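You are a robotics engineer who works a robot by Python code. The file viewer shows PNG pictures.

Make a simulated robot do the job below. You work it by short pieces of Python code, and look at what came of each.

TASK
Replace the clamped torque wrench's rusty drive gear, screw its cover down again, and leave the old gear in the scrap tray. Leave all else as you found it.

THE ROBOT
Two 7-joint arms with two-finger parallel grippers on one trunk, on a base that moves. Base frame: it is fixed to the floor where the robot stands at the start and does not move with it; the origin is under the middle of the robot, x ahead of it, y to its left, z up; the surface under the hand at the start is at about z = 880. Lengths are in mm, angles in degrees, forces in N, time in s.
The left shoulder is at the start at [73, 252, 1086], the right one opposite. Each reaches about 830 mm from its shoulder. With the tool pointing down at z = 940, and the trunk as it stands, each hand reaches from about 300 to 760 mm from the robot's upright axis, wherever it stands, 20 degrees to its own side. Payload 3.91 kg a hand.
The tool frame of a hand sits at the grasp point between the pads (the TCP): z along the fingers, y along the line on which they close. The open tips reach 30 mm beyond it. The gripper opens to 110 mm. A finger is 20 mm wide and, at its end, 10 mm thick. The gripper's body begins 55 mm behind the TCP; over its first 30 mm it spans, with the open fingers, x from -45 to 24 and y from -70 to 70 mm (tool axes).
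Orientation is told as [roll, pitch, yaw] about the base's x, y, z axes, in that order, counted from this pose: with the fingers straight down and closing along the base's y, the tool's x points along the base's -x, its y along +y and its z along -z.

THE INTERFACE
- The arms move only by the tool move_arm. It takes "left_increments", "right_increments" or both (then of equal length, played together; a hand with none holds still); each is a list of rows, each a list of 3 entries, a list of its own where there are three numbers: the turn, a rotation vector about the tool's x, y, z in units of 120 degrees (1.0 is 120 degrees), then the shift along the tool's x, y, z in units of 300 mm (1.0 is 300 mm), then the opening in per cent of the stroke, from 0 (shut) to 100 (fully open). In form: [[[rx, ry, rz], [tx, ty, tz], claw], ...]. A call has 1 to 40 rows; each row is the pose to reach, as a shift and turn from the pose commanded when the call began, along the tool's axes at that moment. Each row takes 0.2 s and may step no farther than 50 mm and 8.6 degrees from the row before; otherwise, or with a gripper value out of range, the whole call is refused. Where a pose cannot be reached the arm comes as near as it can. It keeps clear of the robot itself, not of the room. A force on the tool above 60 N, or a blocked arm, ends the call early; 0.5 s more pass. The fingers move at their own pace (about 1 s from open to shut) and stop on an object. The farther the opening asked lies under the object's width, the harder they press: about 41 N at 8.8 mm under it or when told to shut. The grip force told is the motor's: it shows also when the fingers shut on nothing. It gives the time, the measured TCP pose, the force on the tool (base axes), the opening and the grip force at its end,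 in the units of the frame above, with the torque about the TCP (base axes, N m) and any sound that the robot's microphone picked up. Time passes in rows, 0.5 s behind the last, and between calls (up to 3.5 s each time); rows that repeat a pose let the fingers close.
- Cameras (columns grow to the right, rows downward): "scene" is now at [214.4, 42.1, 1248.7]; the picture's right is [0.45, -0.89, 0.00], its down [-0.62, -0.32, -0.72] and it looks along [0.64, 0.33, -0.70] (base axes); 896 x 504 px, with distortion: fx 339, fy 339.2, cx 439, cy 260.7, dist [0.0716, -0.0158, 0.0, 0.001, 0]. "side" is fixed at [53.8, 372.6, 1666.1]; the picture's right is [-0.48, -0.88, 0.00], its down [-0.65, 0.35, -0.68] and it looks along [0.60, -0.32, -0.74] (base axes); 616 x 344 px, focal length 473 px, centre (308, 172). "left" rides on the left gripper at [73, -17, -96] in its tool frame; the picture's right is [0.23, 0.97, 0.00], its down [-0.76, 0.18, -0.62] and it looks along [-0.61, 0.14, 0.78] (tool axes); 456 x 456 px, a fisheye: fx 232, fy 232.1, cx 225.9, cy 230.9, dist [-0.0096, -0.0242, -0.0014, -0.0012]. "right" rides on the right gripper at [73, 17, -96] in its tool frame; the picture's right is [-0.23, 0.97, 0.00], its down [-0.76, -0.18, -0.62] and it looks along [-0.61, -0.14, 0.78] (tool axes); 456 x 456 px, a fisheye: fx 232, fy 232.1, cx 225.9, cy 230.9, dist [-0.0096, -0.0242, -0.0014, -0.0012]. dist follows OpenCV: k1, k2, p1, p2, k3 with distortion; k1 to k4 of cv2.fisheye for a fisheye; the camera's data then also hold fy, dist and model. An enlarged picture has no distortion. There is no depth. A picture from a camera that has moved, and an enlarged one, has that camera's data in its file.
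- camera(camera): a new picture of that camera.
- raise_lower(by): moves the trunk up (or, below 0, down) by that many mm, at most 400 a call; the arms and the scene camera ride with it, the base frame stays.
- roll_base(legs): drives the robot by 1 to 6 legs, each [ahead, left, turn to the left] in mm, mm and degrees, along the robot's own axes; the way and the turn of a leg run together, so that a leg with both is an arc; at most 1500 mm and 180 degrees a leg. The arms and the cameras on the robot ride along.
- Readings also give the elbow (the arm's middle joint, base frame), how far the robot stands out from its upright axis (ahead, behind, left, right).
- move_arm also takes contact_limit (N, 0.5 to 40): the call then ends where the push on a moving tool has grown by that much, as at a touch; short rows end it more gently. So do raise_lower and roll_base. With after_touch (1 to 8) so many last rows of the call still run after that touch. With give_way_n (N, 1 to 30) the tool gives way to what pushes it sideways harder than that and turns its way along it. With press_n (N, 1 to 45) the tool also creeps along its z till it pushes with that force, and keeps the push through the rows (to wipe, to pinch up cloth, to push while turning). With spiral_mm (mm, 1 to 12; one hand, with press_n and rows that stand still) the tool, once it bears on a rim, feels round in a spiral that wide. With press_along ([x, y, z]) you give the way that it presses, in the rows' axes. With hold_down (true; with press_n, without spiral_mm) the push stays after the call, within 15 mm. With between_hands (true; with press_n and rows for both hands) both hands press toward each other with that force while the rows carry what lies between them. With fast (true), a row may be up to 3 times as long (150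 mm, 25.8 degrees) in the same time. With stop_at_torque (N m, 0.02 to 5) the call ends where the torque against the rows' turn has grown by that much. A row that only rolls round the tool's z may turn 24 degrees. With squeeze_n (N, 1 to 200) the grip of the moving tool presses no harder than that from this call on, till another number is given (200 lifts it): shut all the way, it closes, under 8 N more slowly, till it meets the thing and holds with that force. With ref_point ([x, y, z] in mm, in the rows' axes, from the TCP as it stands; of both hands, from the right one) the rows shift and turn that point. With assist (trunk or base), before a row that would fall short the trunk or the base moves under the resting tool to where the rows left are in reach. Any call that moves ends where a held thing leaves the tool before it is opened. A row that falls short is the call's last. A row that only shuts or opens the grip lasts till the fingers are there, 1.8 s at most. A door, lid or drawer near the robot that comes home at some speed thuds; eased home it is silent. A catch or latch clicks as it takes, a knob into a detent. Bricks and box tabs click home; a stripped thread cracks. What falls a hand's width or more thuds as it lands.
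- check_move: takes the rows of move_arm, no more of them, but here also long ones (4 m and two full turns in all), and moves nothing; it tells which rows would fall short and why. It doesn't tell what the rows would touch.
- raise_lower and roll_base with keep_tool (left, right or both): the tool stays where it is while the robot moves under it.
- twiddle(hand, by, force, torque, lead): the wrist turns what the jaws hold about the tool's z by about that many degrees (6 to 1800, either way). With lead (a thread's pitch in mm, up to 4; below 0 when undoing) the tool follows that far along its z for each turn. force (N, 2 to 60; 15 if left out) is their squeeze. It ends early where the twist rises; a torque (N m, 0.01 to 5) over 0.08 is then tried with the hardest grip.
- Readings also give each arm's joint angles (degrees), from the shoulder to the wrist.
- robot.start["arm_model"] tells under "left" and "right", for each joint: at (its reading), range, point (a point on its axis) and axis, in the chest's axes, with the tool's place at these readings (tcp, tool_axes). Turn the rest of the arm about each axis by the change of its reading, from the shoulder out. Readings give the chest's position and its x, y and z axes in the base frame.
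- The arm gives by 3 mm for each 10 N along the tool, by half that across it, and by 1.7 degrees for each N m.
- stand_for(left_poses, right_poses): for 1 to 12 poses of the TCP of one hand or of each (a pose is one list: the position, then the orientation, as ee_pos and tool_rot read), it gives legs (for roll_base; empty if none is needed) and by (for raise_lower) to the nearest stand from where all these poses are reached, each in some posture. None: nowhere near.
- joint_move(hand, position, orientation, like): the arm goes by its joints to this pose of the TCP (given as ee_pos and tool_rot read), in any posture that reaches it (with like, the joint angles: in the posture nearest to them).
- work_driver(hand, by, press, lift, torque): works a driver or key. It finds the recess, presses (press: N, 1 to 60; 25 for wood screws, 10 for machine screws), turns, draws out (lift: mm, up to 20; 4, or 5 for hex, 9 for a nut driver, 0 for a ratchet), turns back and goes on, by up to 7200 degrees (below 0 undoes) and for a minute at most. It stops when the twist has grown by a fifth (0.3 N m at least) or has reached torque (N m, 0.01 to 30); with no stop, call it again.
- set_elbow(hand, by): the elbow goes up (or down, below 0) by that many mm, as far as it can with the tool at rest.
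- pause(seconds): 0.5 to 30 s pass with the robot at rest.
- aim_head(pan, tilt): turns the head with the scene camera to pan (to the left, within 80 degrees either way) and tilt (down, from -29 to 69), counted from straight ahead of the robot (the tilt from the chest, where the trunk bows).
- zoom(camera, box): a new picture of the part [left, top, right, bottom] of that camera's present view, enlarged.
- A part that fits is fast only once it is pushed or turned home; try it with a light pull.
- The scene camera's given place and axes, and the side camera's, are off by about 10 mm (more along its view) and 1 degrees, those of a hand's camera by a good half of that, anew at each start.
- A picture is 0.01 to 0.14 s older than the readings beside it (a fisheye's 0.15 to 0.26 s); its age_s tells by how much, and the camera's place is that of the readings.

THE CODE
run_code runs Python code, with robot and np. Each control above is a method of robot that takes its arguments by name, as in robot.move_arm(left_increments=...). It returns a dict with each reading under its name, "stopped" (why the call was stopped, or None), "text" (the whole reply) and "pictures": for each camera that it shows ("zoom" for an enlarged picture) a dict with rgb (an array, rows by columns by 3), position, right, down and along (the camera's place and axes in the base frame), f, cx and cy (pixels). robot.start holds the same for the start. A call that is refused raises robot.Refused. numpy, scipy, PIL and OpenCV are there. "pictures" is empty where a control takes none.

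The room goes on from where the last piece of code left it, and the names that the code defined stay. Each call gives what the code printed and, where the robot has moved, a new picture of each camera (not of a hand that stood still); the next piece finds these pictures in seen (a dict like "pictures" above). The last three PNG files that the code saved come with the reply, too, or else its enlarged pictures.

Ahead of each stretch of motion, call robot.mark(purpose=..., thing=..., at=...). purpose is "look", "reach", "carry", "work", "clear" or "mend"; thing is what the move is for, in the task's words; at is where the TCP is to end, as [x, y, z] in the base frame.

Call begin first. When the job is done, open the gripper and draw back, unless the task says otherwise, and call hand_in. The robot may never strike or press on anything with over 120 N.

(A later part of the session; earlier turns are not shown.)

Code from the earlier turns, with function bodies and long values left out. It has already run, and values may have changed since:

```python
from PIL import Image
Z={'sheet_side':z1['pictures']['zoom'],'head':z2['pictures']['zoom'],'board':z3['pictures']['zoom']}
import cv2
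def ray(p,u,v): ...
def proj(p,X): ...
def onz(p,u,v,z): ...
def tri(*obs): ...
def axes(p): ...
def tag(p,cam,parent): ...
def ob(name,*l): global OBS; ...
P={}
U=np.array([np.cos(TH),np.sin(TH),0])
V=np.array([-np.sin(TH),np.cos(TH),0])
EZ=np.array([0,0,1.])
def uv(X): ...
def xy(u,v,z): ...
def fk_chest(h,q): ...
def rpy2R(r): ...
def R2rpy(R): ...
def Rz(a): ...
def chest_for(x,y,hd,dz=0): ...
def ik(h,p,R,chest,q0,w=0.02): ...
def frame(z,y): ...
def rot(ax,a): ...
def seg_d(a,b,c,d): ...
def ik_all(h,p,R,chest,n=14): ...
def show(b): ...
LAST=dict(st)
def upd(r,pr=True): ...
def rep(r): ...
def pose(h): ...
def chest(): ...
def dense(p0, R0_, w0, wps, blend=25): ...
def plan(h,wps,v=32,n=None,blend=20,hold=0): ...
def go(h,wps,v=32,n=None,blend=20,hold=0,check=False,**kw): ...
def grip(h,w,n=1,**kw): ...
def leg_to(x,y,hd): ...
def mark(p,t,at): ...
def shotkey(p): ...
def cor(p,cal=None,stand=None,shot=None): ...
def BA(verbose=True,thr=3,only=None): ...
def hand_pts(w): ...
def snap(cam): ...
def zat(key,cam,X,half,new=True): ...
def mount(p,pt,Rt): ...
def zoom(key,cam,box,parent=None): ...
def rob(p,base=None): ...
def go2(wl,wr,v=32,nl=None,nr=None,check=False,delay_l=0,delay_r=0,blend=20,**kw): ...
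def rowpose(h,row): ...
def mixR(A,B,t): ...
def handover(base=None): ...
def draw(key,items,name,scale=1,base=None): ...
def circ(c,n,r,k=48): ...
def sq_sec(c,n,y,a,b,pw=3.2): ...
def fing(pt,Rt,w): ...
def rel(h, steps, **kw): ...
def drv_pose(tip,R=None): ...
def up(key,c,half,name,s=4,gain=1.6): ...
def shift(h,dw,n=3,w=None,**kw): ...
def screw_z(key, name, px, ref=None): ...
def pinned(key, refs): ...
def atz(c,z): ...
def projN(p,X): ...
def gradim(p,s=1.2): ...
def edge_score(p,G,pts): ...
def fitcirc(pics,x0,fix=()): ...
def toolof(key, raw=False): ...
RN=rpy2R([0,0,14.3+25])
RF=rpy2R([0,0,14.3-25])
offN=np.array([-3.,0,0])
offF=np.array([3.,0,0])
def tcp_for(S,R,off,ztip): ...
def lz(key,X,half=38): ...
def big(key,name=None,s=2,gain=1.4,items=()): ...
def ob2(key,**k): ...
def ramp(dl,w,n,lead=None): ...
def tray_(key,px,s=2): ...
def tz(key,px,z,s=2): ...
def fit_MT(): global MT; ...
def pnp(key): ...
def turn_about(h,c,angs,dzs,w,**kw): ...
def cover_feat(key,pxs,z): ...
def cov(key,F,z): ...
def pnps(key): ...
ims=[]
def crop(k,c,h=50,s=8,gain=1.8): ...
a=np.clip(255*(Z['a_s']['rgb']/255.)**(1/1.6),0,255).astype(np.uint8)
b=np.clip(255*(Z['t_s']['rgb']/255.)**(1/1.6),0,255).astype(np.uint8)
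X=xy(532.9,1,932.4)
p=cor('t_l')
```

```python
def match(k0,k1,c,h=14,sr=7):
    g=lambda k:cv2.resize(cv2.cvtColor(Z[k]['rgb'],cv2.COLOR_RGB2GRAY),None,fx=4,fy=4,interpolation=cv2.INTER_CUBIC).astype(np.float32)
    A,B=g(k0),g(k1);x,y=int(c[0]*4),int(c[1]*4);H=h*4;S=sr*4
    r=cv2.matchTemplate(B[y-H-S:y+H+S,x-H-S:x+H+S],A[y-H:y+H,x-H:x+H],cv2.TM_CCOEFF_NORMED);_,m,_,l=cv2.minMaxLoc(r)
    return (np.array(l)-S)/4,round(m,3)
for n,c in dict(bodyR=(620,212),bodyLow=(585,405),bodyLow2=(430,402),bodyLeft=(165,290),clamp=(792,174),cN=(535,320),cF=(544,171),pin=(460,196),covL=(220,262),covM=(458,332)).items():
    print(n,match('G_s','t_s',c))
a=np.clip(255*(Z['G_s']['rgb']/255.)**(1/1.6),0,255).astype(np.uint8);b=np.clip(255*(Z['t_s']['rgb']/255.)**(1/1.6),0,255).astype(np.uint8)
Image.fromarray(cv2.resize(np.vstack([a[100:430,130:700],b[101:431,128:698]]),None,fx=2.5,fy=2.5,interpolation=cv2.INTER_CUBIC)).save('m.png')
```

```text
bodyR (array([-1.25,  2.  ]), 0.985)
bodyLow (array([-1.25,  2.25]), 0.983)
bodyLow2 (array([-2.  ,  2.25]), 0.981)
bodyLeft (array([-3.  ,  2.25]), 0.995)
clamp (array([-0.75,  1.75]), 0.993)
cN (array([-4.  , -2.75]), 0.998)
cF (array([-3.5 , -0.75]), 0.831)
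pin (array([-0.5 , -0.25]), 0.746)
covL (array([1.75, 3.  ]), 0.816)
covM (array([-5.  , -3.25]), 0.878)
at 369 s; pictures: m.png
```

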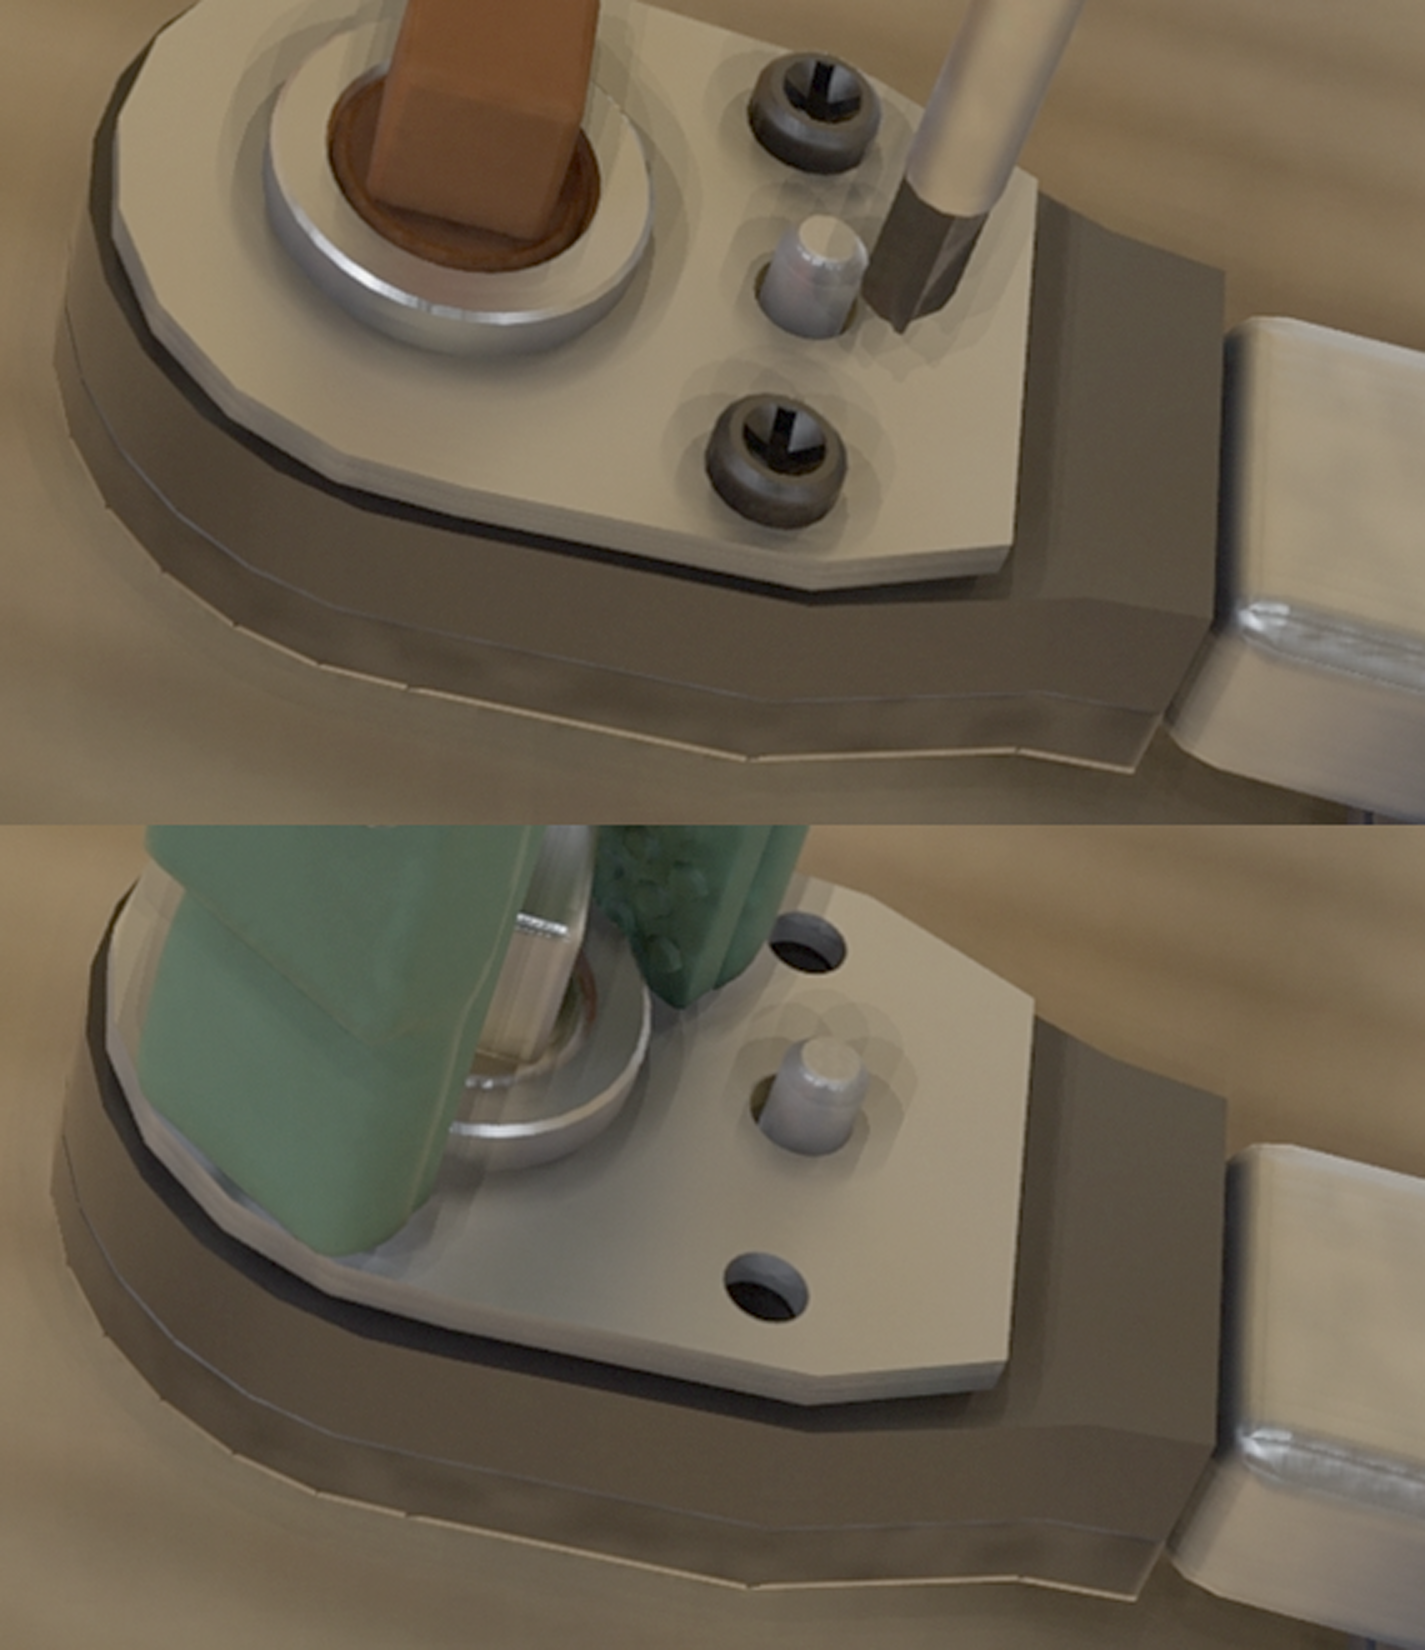

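```python
print(LAST['left_force'],LAST['left_ft_torque'])
p,R=pose('left');d=-0.75*U-0.5*V+np.array([0,0,-0.4])
mark('carry','cover',p+d)
shift('left',d,n=2,contact_limit=8)
zat('u_l','left',xy(548.6,25,932),52);zat('u_c','left',(P['c1N']+P['c1F'])/2,50);zat('u_s','scene',P['sN']+[0,0,8],42)
for n,c in dict(bodyR=(620,212),bodyLow=(585,405),bodyLow2=(430,402),bodyLeft=(165,290),clamp=(792,174),cN=(535,320),cF=(544,171),pin=(460,196),covM=(458,332)).items():
    print(n,match('G_s','u_s',c))
big('u_l');Image.fromarray(Z['u_s']['rgb']).save('us.png')
```

```text
[-2.6, -0.1, 0.7] [-0.08, 0.05, -0.01]
t 370.0 stopped: None
  left [522.3, 173.2, 964.7] uv [548.9   38.83 964.7 ] [0.3, 0.0, 70.3] F [-3.5, 0.9, 2.0] T [-0.08, 0.0, 0.03] w 25.5 41.3 q [130.4, 21.9, -89.1, 101.4, 99.6, -92.9, 143.4]
  right [562.0, -94.2, 1163.3] uv [ 521.32 -230.09 1163.3 ] [-0.1, -0.2, 14.4] F [-0.1, 0.1, -0.1] T [0.0, 0.01, 0.02] w 30.0 40.9 q [150.4, 39.4, -83.8, 91.7, -65.0, 113.2, -128.8]
  > left joints allow a turn about the tool's z of: [310.0, -30.0]
bodyR (array([-0.75,  2.25]), 0.986)
bodyLow (array([-0.75,  3.  ]), 0.988)
bodyLow2 (array([-1.75,  3.  ]), 0.973)
bodyLeft (array([-3.  ,  2.75]), 0.995)
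clamp (array([0.25, 2.  ]), 0.995)
cN (array([ 0.5, -1. ]), 0.997)
cF (array([0.5 , 0.25]), 0.811)
pin (array([0.25, 0.  ]), 0.773)
covM (array([-0.25, -1.25]), 0.895)
at 370 s; pictures: scene, side, u_l.png, us.png
```

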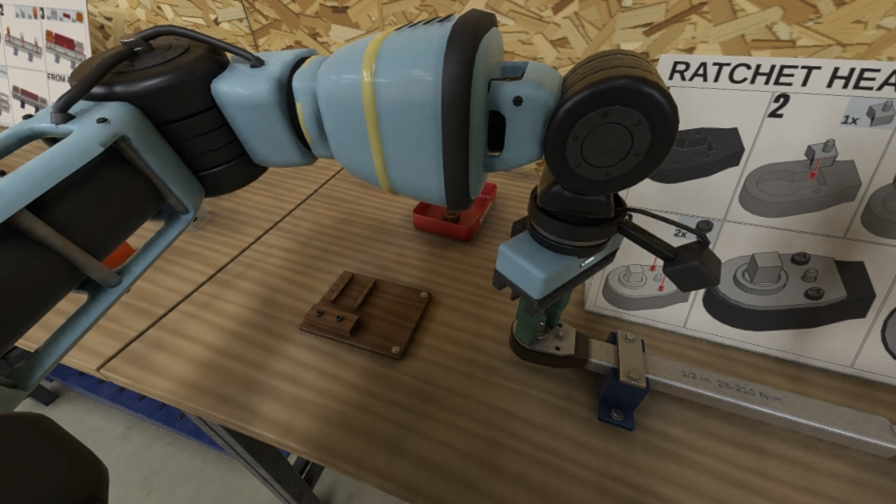

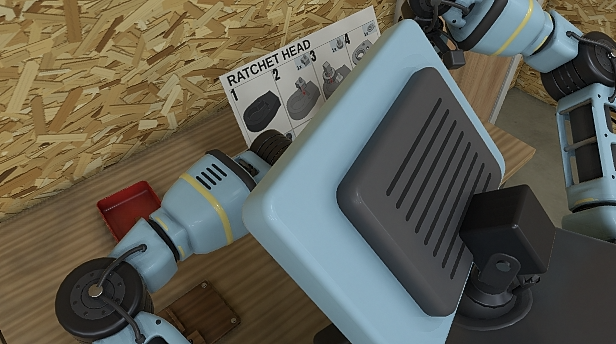

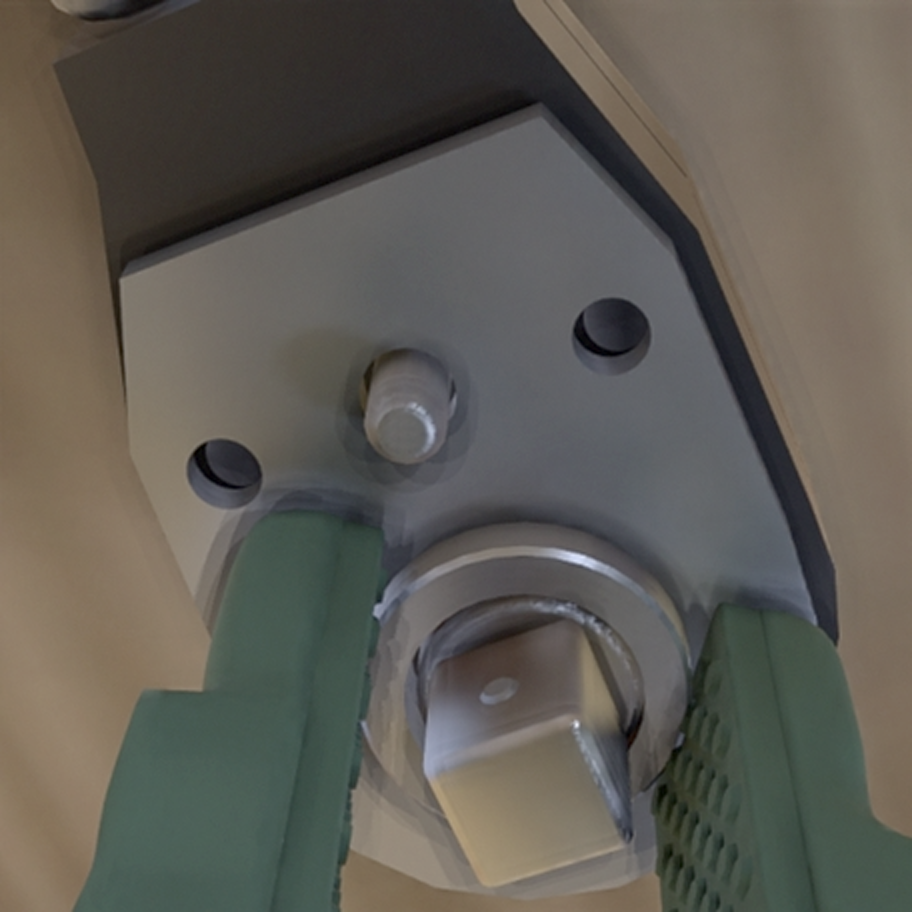

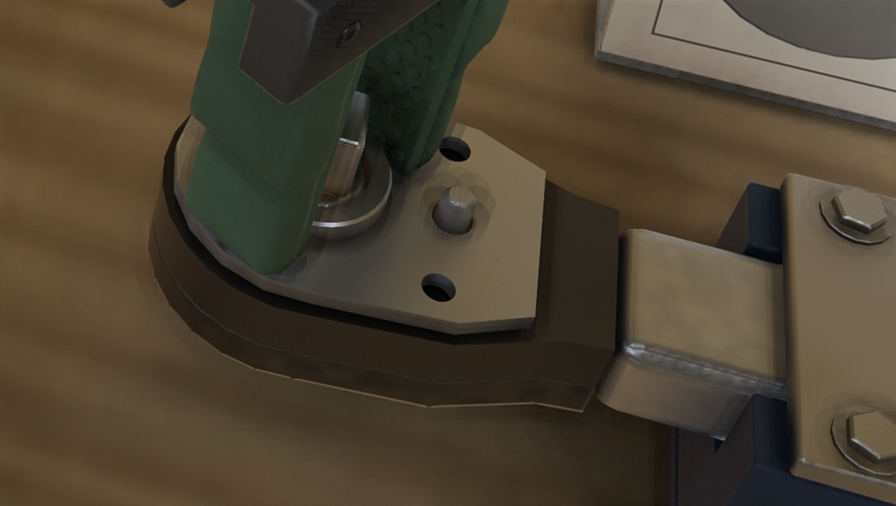

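```python
p,R=pose('left');d=-0.8*U+0.1*V+np.array([0,0,-0.2])
mark('carry','cover',p+d)
shift('left',d,n=2)
zat('v_l','left',xy(548.6,25,932),52);zat('v_s','scene',P['sN']+[0,0,8],42)
for n,c in dict(bodyR=(620,212),bodyLow=(585,405),bodyLow2=(430,402),bodyLeft=(165,290),clamp=(792,174),cN=(535,320),cF=(544,171),pin=(460,196),covM=(458,332)).items():
    print(n,match('G_s','v_s',c))
big('v_l');Image.fromarray(Z['v_s']['rgb']).save('us.png')
```

```text
t 370.5 stopped: None
  left [522.2, 173.1, 964.6] uv [548.78  38.75 964.6 ] [0.2, 0.0, 70.3] F [-1.4, 0.9, 1.9] T [-0.09, -0.07, 0.03] w 25.5 41.0 q [130.4, 22.0, -89.1, 101.6, 99.5, -92.8, 143.5]
  right [562.1, -94.3, 1163.2] uv [ 521.39 -230.22 1163.2 ] [-0.1, -0.2, 14.4] F [-0.6, -0.1, 0.0] T [0.03, -0.02, 0.01] w 30.0 40.6 q [150.4, 39.4, -83.8, 91.7, -65.0, 113.2, -128.8]
  > left joints allow a turn about the tool's z of: [310.0, -30.0]
bodyR (array([-0.75,  2.  ]), 0.986)
bodyLow (array([-0.75,  2.75]), 0.983)
bodyLow2 (array([-2.  ,  2.75]), 0.976)
bodyLeft (array([-3.25,  2.5 ]), 0.994)
clamp (array([0.  , 1.75]), 0.992)
cN (array([ 1.25, -0.5 ]), 0.997)
cF (array([1.25, 0.5 ]), 0.808)
pin (array([0.5, 0. ]), 0.766)
covM (array([ 0.5 , -0.75]), 0.902)
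at 371 s; pictures: scene, side, v_l.png, us.png
```

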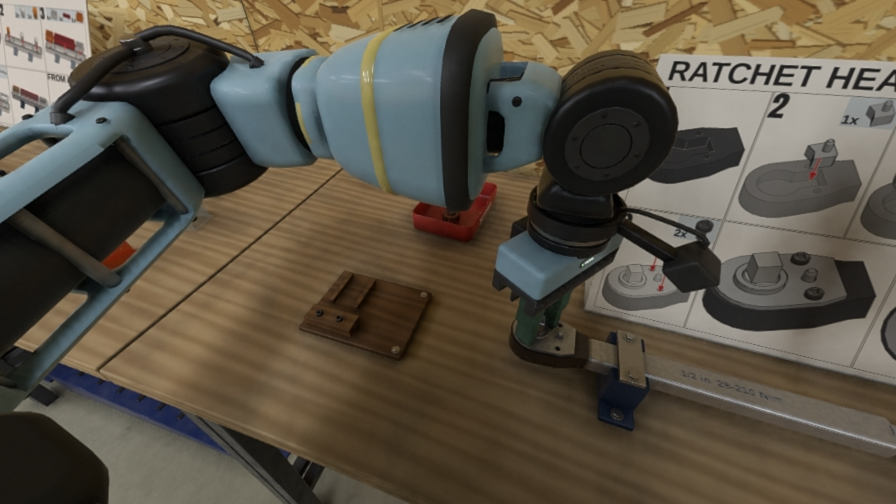

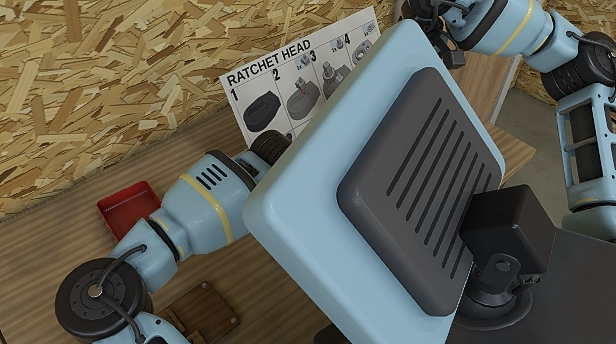

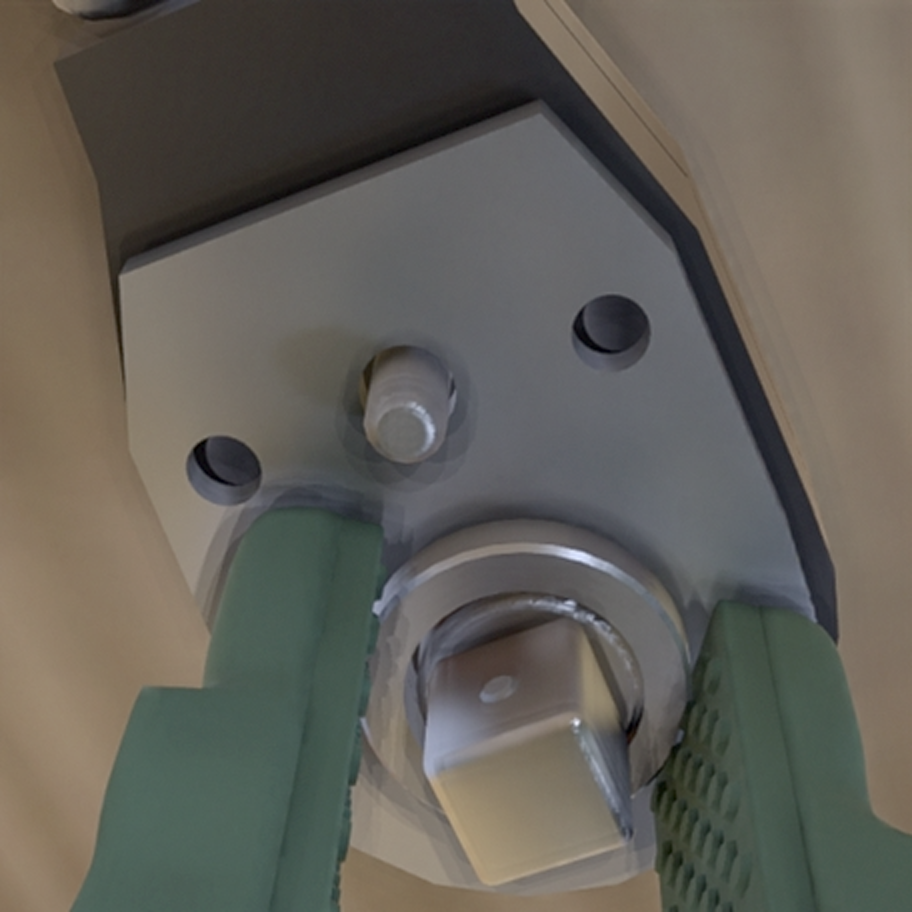

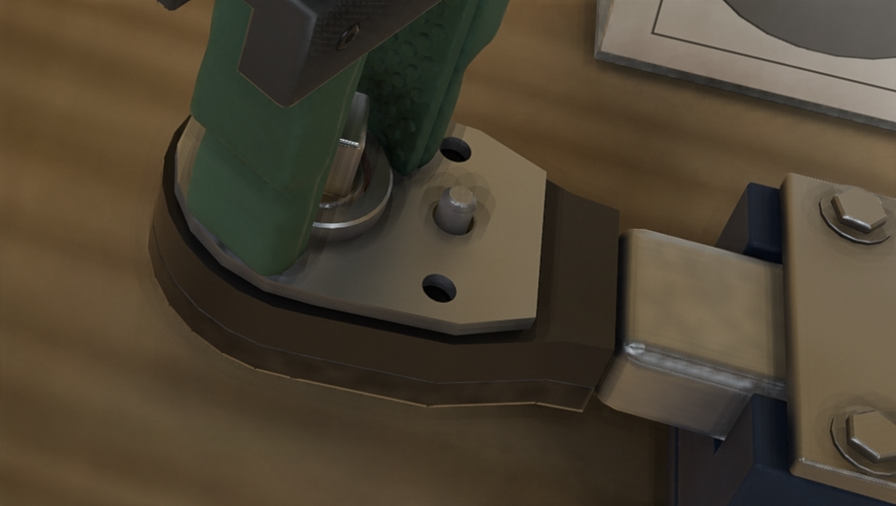

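```python
p,R=pose('left');d=-1.15*U+0.5*V
mark('carry','cover',p+d)
shift('left',d,n=2)
zat('w_l','left',xy(548.6,25,932),52);zat('w_s','scene',P['sN']+[0,0,8],42)
for n,c in dict(bodyR=(620,212),bodyLow=(585,405),bodyLow2=(430,402),bodyLeft=(165,290),clamp=(792,174),cN=(535,320),cF=(544,171),pin=(460,196),covM=(458,332)).items():
    print(n,match('G_s','w_s',c))
big('w_l');Image.fromarray(Z['w_s']['rgb']).save('us.png')
```

```text
t 371.3 stopped: None
  left [521.7, 174.5, 963.4] uv [548.64  40.23 963.4 ] [0.3, 0.0, 70.3] F [0.1, -0.5, 0.5] T [-0.01, -0.05, -0.01] w 25.5 41.0 q [130.4, 22.1, -89.1, 101.8, 99.6, -92.8, 143.6]
  right [562.3, -94.4, 1163.2] uv [ 521.56 -230.36 1163.2 ] [-0.1, -0.2, 14.4] F [0.6, 0.2, -1.1] T [0.02, -0.05, 0.0] w 30.0 41.2 q [150.4, 39.4, -83.8, 91.7, -65.0, 113.2, -128.8]
  > left joints allow a turn about the tool's z of: [310.0, -30.0]
bodyR (array([-0.75,  1.75]), 0.987)
bodyLow (array([-0.75,  2.25]), 0.977)
bodyLow2 (array([-1.5 ,  2.25]), 0.982)
bodyLeft (array([-2.75,  2.25]), 0.994)
clamp (array([0. , 1.5]), 0.995)
cN (array([1.5, 4. ]), 0.99)
cF (array([2.  , 3.75]), 0.858)
pin (array([1.25, 1.25]), 0.738)
covM (array([1.25, 3.5 ]), 0.959)
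at 371 s; pictures: scene, side, w_l.png, us.png
```

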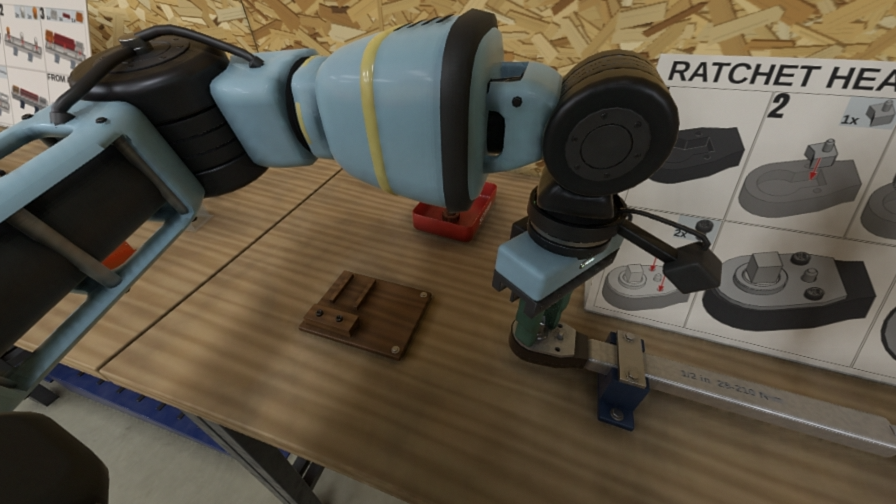

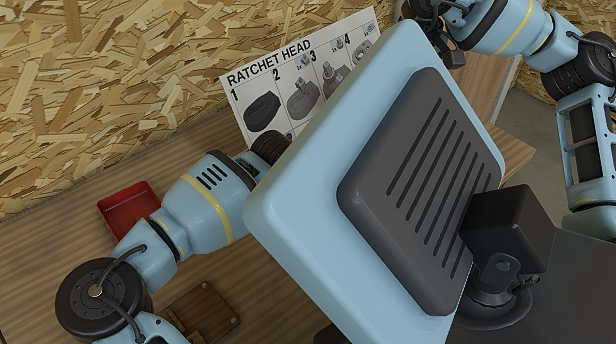

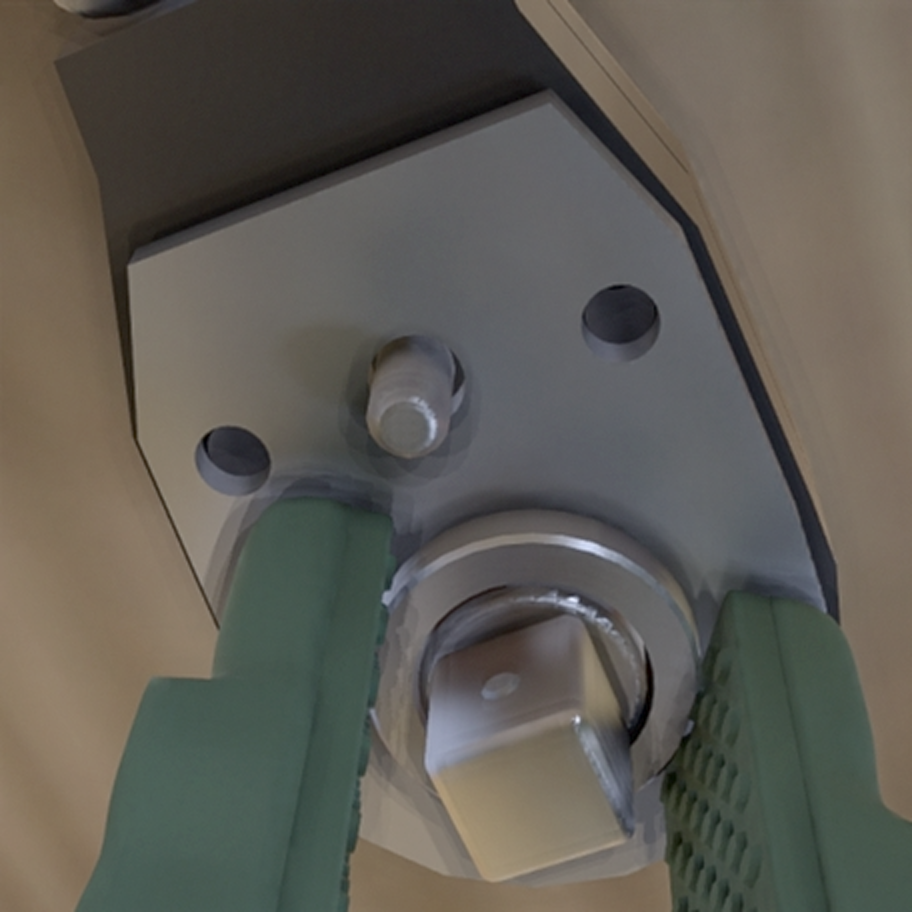

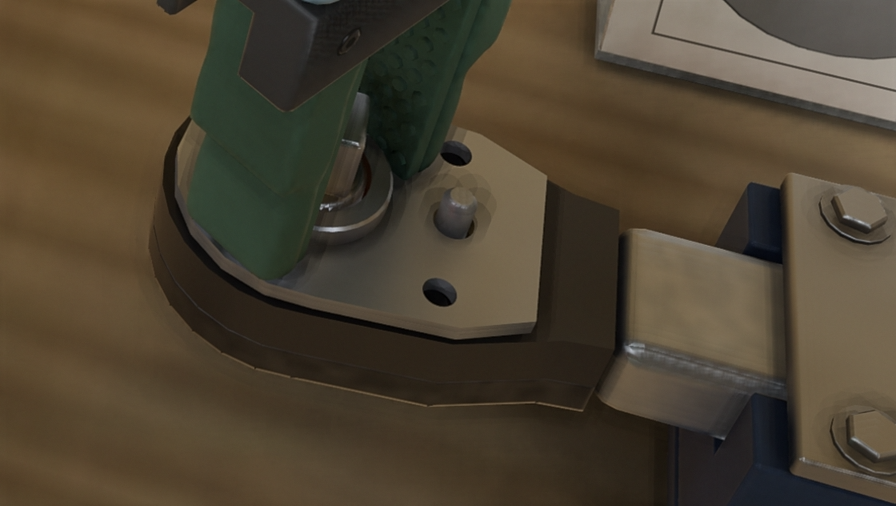

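```python
print(offN,offF,R2rpy(RN),R2rpy(RF),uv(P['h1']),uv(P['h2']))
p,R=pose('left')
mark('clear','cover',p+[0,0,30])
dv=R.T@(0.3*V)
rel('left',[(dv,0),(dv,35)])
S=P['h1'].copy();tgt=tcp_for(S,RN,np.array([-3,0.2,0]),910)-2*U;print(uv(tgt))
mark('reach','near cover screw',tgt)
p,R=pose('left')
go('left',[(p+[0,0,34],R,35),(xy(535,130,1003),mixR(R,RN,.4),28),(tgt+[0,0,28],RN,16),(tgt,RN,16)],v=30,blend=14,hold=2)
zat('x_l','left',P['h1']+[0,0,2]+8*V,52);zat('x_s','scene',P['sN']+[0,0,8],42)
for n,c in dict(bodyR=(620,212),bodyLow=(585,405),bodyLow2=(430,402),bodyLeft=(165,290),clamp=(792,174),cN=(535,320),cF=(544,171),pin=(460,196),covM=(458,332),covL=(220,262)).items():
    print(n,match('G_s','x_s',c))
big('x_l',items=[P[k] for k in('kNR','kFR','kNL','kFL')]+[P['h1']+[0,0,3.5],P['h2']+[0,0,3.5]]);Image.fromarray(Z['x_s']['rgb']).save('us.png')
```

```text
[-3.  0.  0.] [3. 0. 0.] [ 0.   0.  39.3] [  0.    0.  -10.7] [513.17 268.64 901.51] [513.07 296.6  901.51]
t 372.0 stopped: None
  left [520.4, 174.8, 964.9] uv [547.45  40.85 964.9 ] [0.2, 0.0, 70.3] F [-0.2, 1.7, 4.4] T [-0.02, -0.03, -0.01] w 35.5 0.2 q [130.3, 22.3, -89.0, 102.1, 99.5, -92.8, 143.7]
  right [562.1, -94.2, 1163.3] uv [ 521.42 -230.12 1163.3 ] [-0.1, -0.2, 14.4] F [-0.6, 1.0, -1.0] T [-0.02, 0.01, -0.03] w 30.0 40.8 q [150.4, 39.4, -83.8, 91.7, -65.0, 113.2, -128.8]
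  > left joints allow a turn about the tool's z of: [310.0, -30.0]
[508.53 267.2  940.  ]
t 374.9 stopped: None
  left [426.2, 382.3, 939.2] uv [507.42 265.18 939.2 ] [0.0, -0.4, 39.2] F [0.2, 0.5, 0.4] T [0.01, 0.03, 0.02] w 15.7 0.0 q [124.6, 63.8, -85.1, 129.0, 96.0, -95.4, 97.9]
  right [562.3, -94.3, 1163.2] uv [ 521.59 -230.27 1163.2 ] [-0.1, -0.2, 14.4] F [-0.3, 0.8, -1.0] T [0.0, -0.02, 0.03] w 30.0 40.8 q [150.8, 39.5, -84.4, 91.8, -64.8, 112.8, -129.0]
  > left joints allow a turn about the tool's z of: [270.0, -70.0]
bodyR (array([-0.75,  1.75]), 0.982)
bodyLow (array([-0.5,  2. ]), 0.986)
bodyLow2 (array([-1.,  2.]), 0.987)
bodyLeft (array([-1.75,  2.25]), 0.993)
clamp (array([0.  , 1.75]), 0.988)
cN (array([4., 0.]), 0.997)
cF (array([3.25, 0.25]), 0.796)
pin (array([2.25, 1.  ]), 0.848)
covM (array([3.75, 0.  ]), 0.891)
covL (array([3.75, 1.  ]), 0.97)
at 375 s; pictures: scene, left, side, x_l.png, us.png
```

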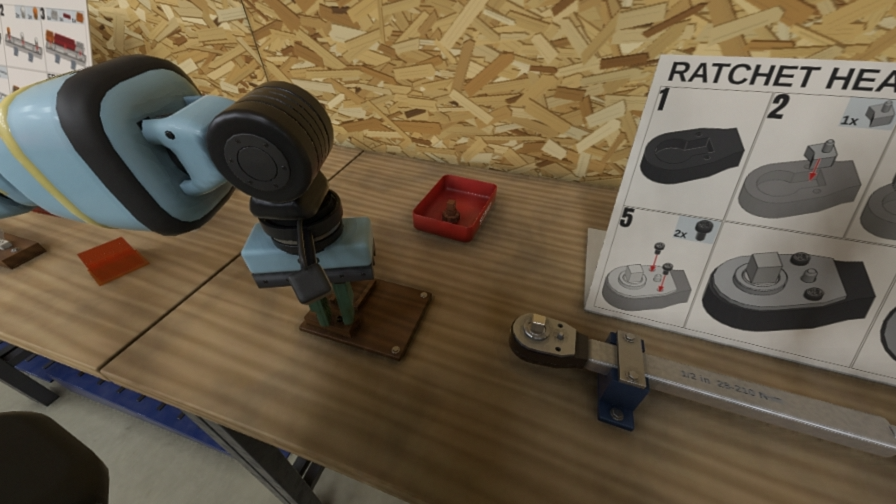

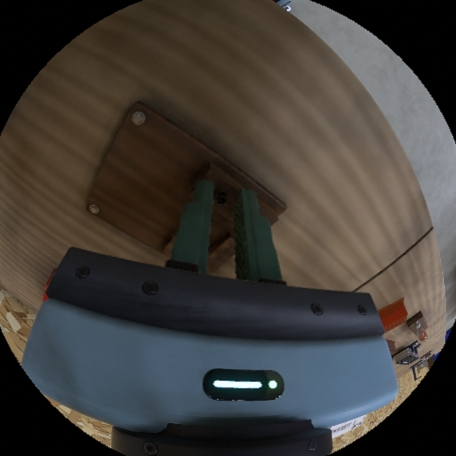

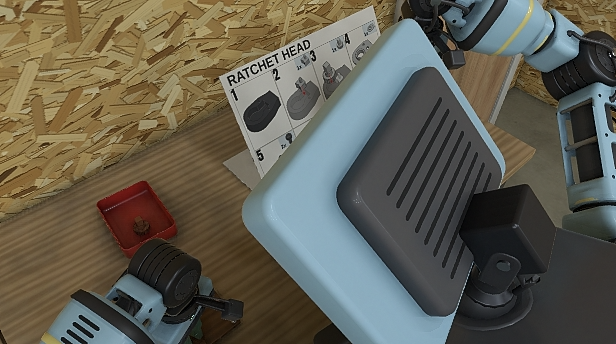

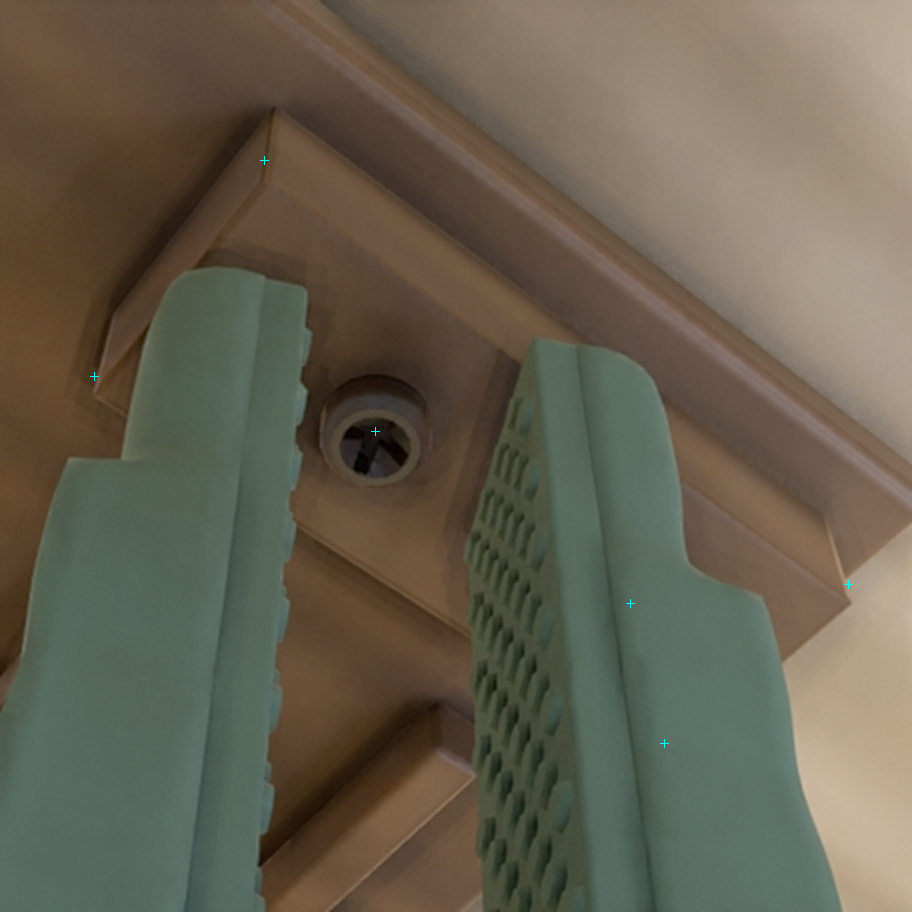

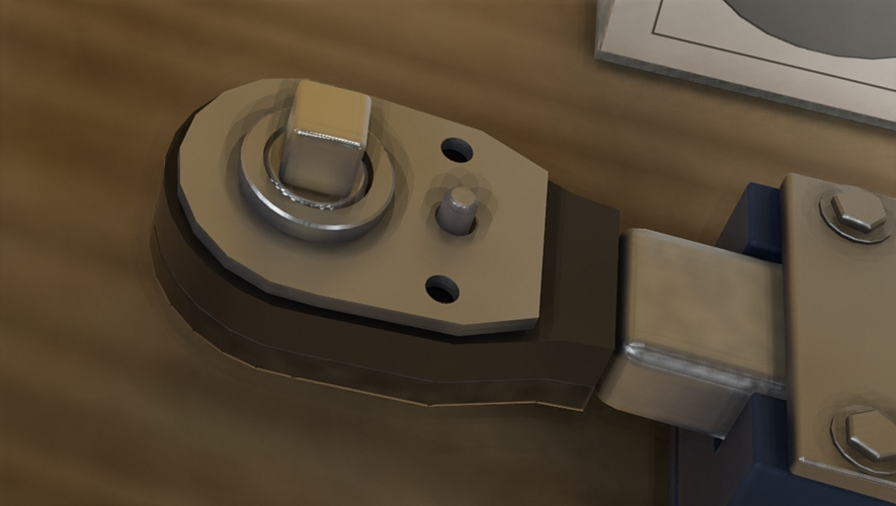

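```python
ob2('x_l',kNR=(267,181),kFR=(95,395),kNL=(850,602))
t,R=pnp('x_l')
p=cor('x_l');S=onz(p,374/2-.25,448/2-.25,904.8);print('screw',uv(S),'tool',R.T@(S-t))
big('x_l',items=[P[k] for k in('kNR','kFR','kNL')]+[circ(S,EZ,3.6),circ(S-[0,0,3.7],EZ,4.4)])
```

```text
pnp [-0.16 -1.44  0.03  0.03 -0.   -0.01] res [-0.4 -0.2  0.4  0.  -0.1 -0.2]
camTCP [508.88 266.85 938.4 ] reading [507.42 265.18 939.2 ] [-0.07 -0.36 39.14]
screw [513.27 268.34 904.8 ] tool [-4.41 -0.45 33.63]
at 375 s; pictures: x_l.png
```

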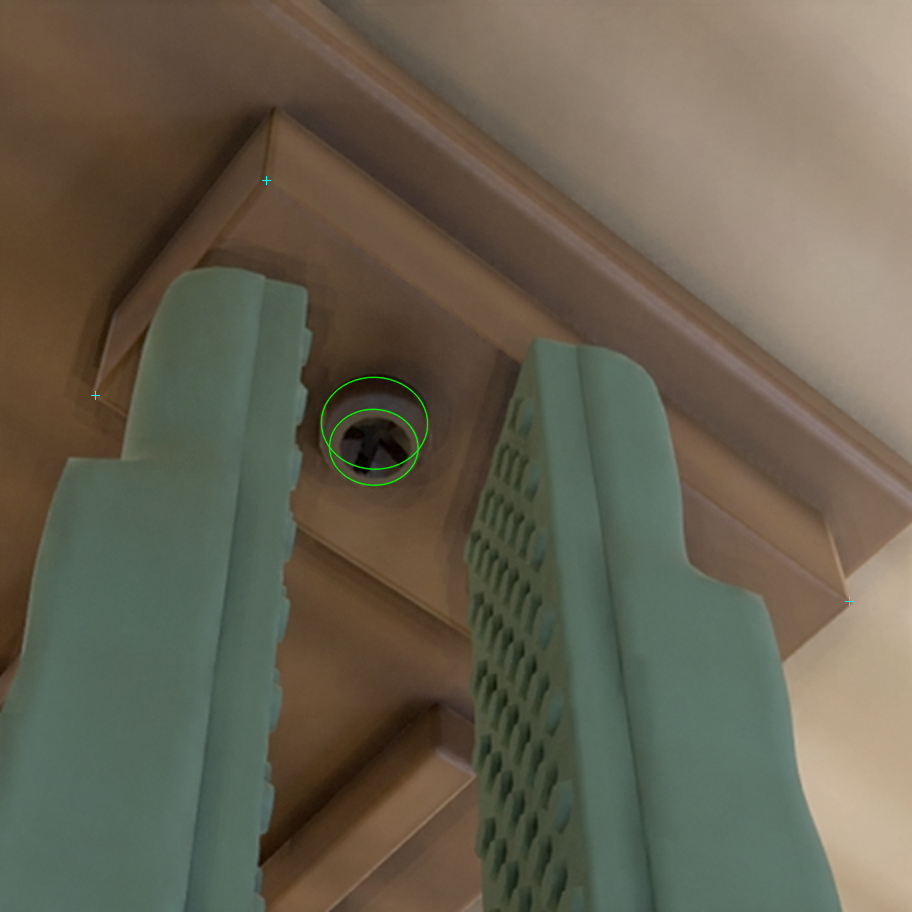

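```python
p,R=pose('left');dl=np.array([-1.4,-0.65,5.7])
mark('reach','near cover screw',p+R@dl)
rel('left',ramp(dl,15,3,lead=.6),contact_limit=3)
zat('y_l','left',P['h1']+[0,0,2]+8*V,52)
big('y_l',items=[P[k] for k in('kNR','kFR','kNL')])
```

```text
t 376.0 stopped: None
  left [428.9, 382.6, 933.1] uv [510.11 264.81 933.1 ] [0.0, -0.4, 39.2] F [0.4, -0.8, -0.1] T [0.05, 0.01, 0.0] w 15.7 0.0 q [123.9, 63.8, -85.4, 128.8, 95.2, -94.8, 97.7]
  right [562.3, -94.3, 1163.2] uv [ 521.59 -230.27 1163.2 ] [-0.1, -0.2, 14.4] F [-0.7, -0.3, -0.6] T [0.03, -0.01, -0.01] w 30.0 40.7 q [150.8, 39.5, -84.4, 91.8, -64.8, 112.8, -129.0]
  > left joints allow a turn about the tool's z of: [270.0, -70.0]
at 376 s; pictures: scene, left, side, y_l.png
```

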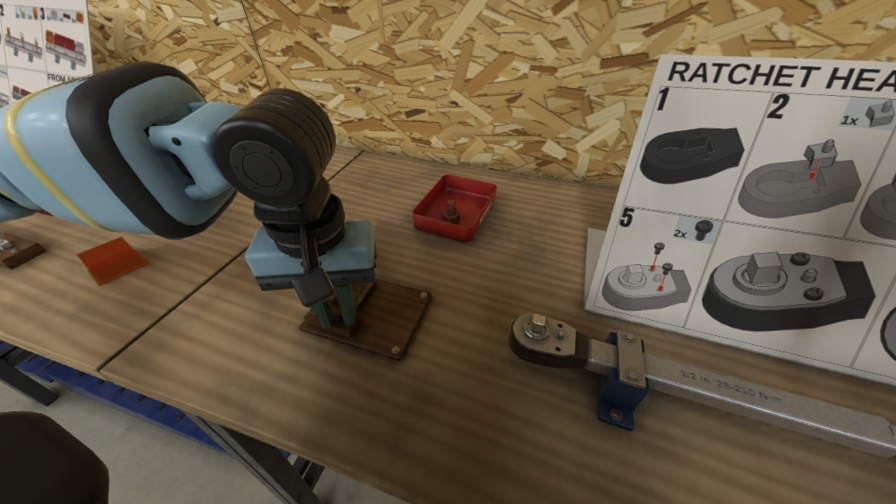

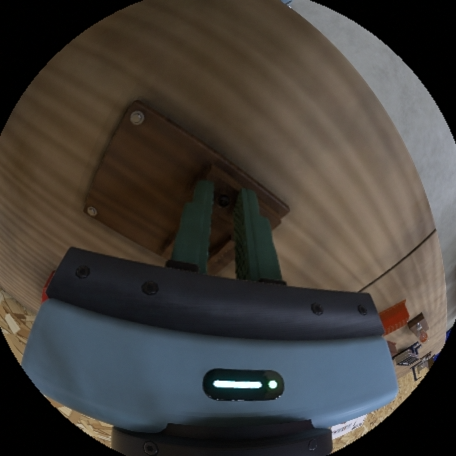

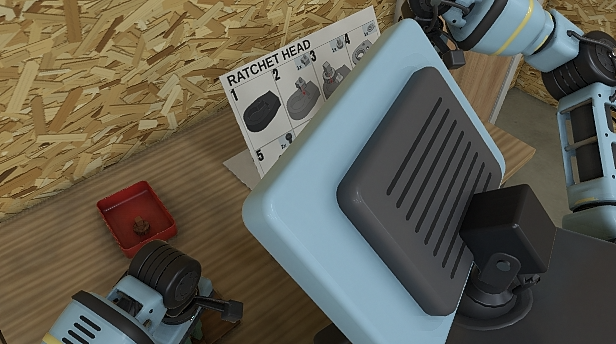

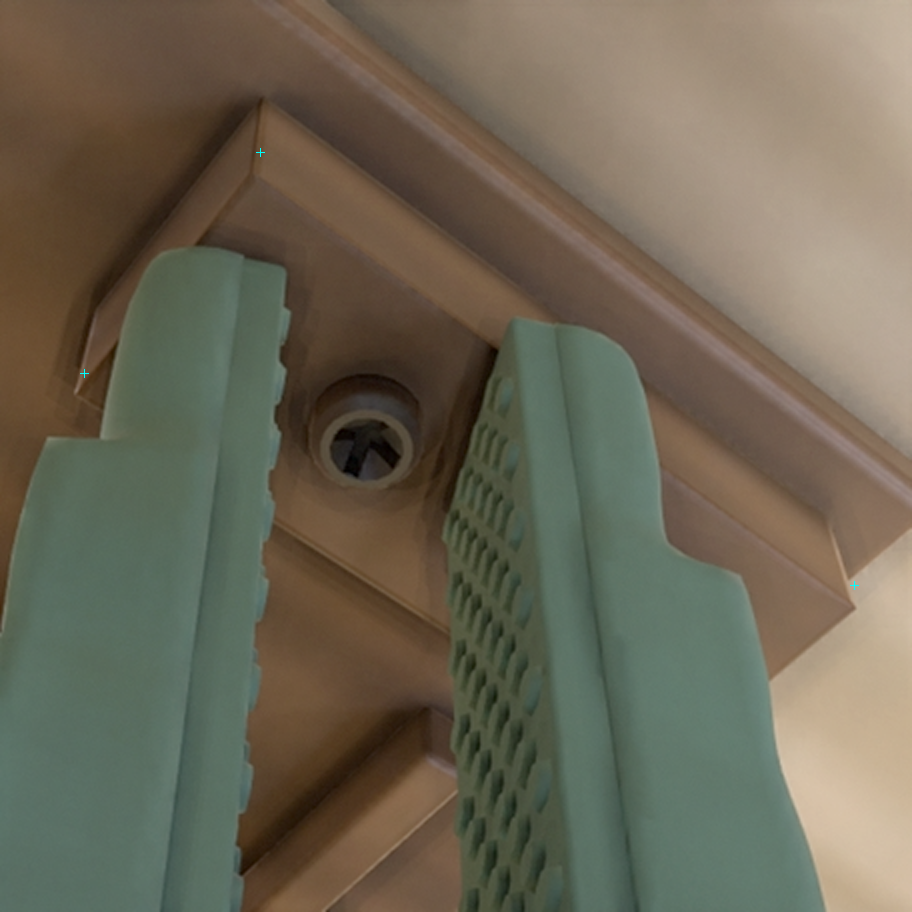

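```python
ob2('y_l',kNR=(255,176),kFR=(76,393),kNL=(855,607))
t,R=pnp('y_l')
p=cor('y_l');S=onz(p,366/2-.25,449/2-.25,904.8);print('screw',uv(S),'tool',R.T@(S-t))
```

```text
pnp [ 0.34 -1.75  0.91  0.03  0.   -0.  ] res [-0.1 -0.7  0.9  0.5 -0.7 -0.1]
camTCP [510.37 266.82 933.38] reading [510.11 264.81 933.1 ] [-0.13 -0.34 39.23]
screw [513.16 268.42 904.8 ] tool [-3.04  0.33 28.6 ]
at 376 s; pictures: none, as the robot has not moved
```

```python
p,R=pose('left')
mark('reach','near cover screw',p+[0,0,-.9])
rel('left',[([0,0.1,0.9],15),([0,0.1,0.9],0)],squeeze_n=25)
grip('left',0,1) if LAST['left_grip_width']>9 else None
zat('z_l','left',P['h1']+[0,0,2]+8*V,52)
big('z_l')
```

```text
t 377.1 stopped: None
  left [427.4, 383.4, 932.6] uv [508.86 265.95 932.6 ] [0.0, -0.4, 39.2] F [1.1, 0.7, 0.0] T [-0.03, -0.01, 0.04] w 7.7 31.9 q [123.8, 63.8, -85.5, 128.8, 95.1, -94.7, 97.7]
  right [562.3, -94.3, 1163.2] uv [ 521.59 -230.27 1163.2 ] [-0.1, -0.2, 14.4] F [0.8, -0.3, -1.2] T [0.0, 0.0, 0.01] w 30.0 40.6 q [150.8, 39.5, -84.4, 91.8, -64.8, 112.8, -129.0]
  > left joints allow a turn about the tool's z of: [270.0, -70.0]
at 377 s; pictures: scene, left, side, z_l.png
```

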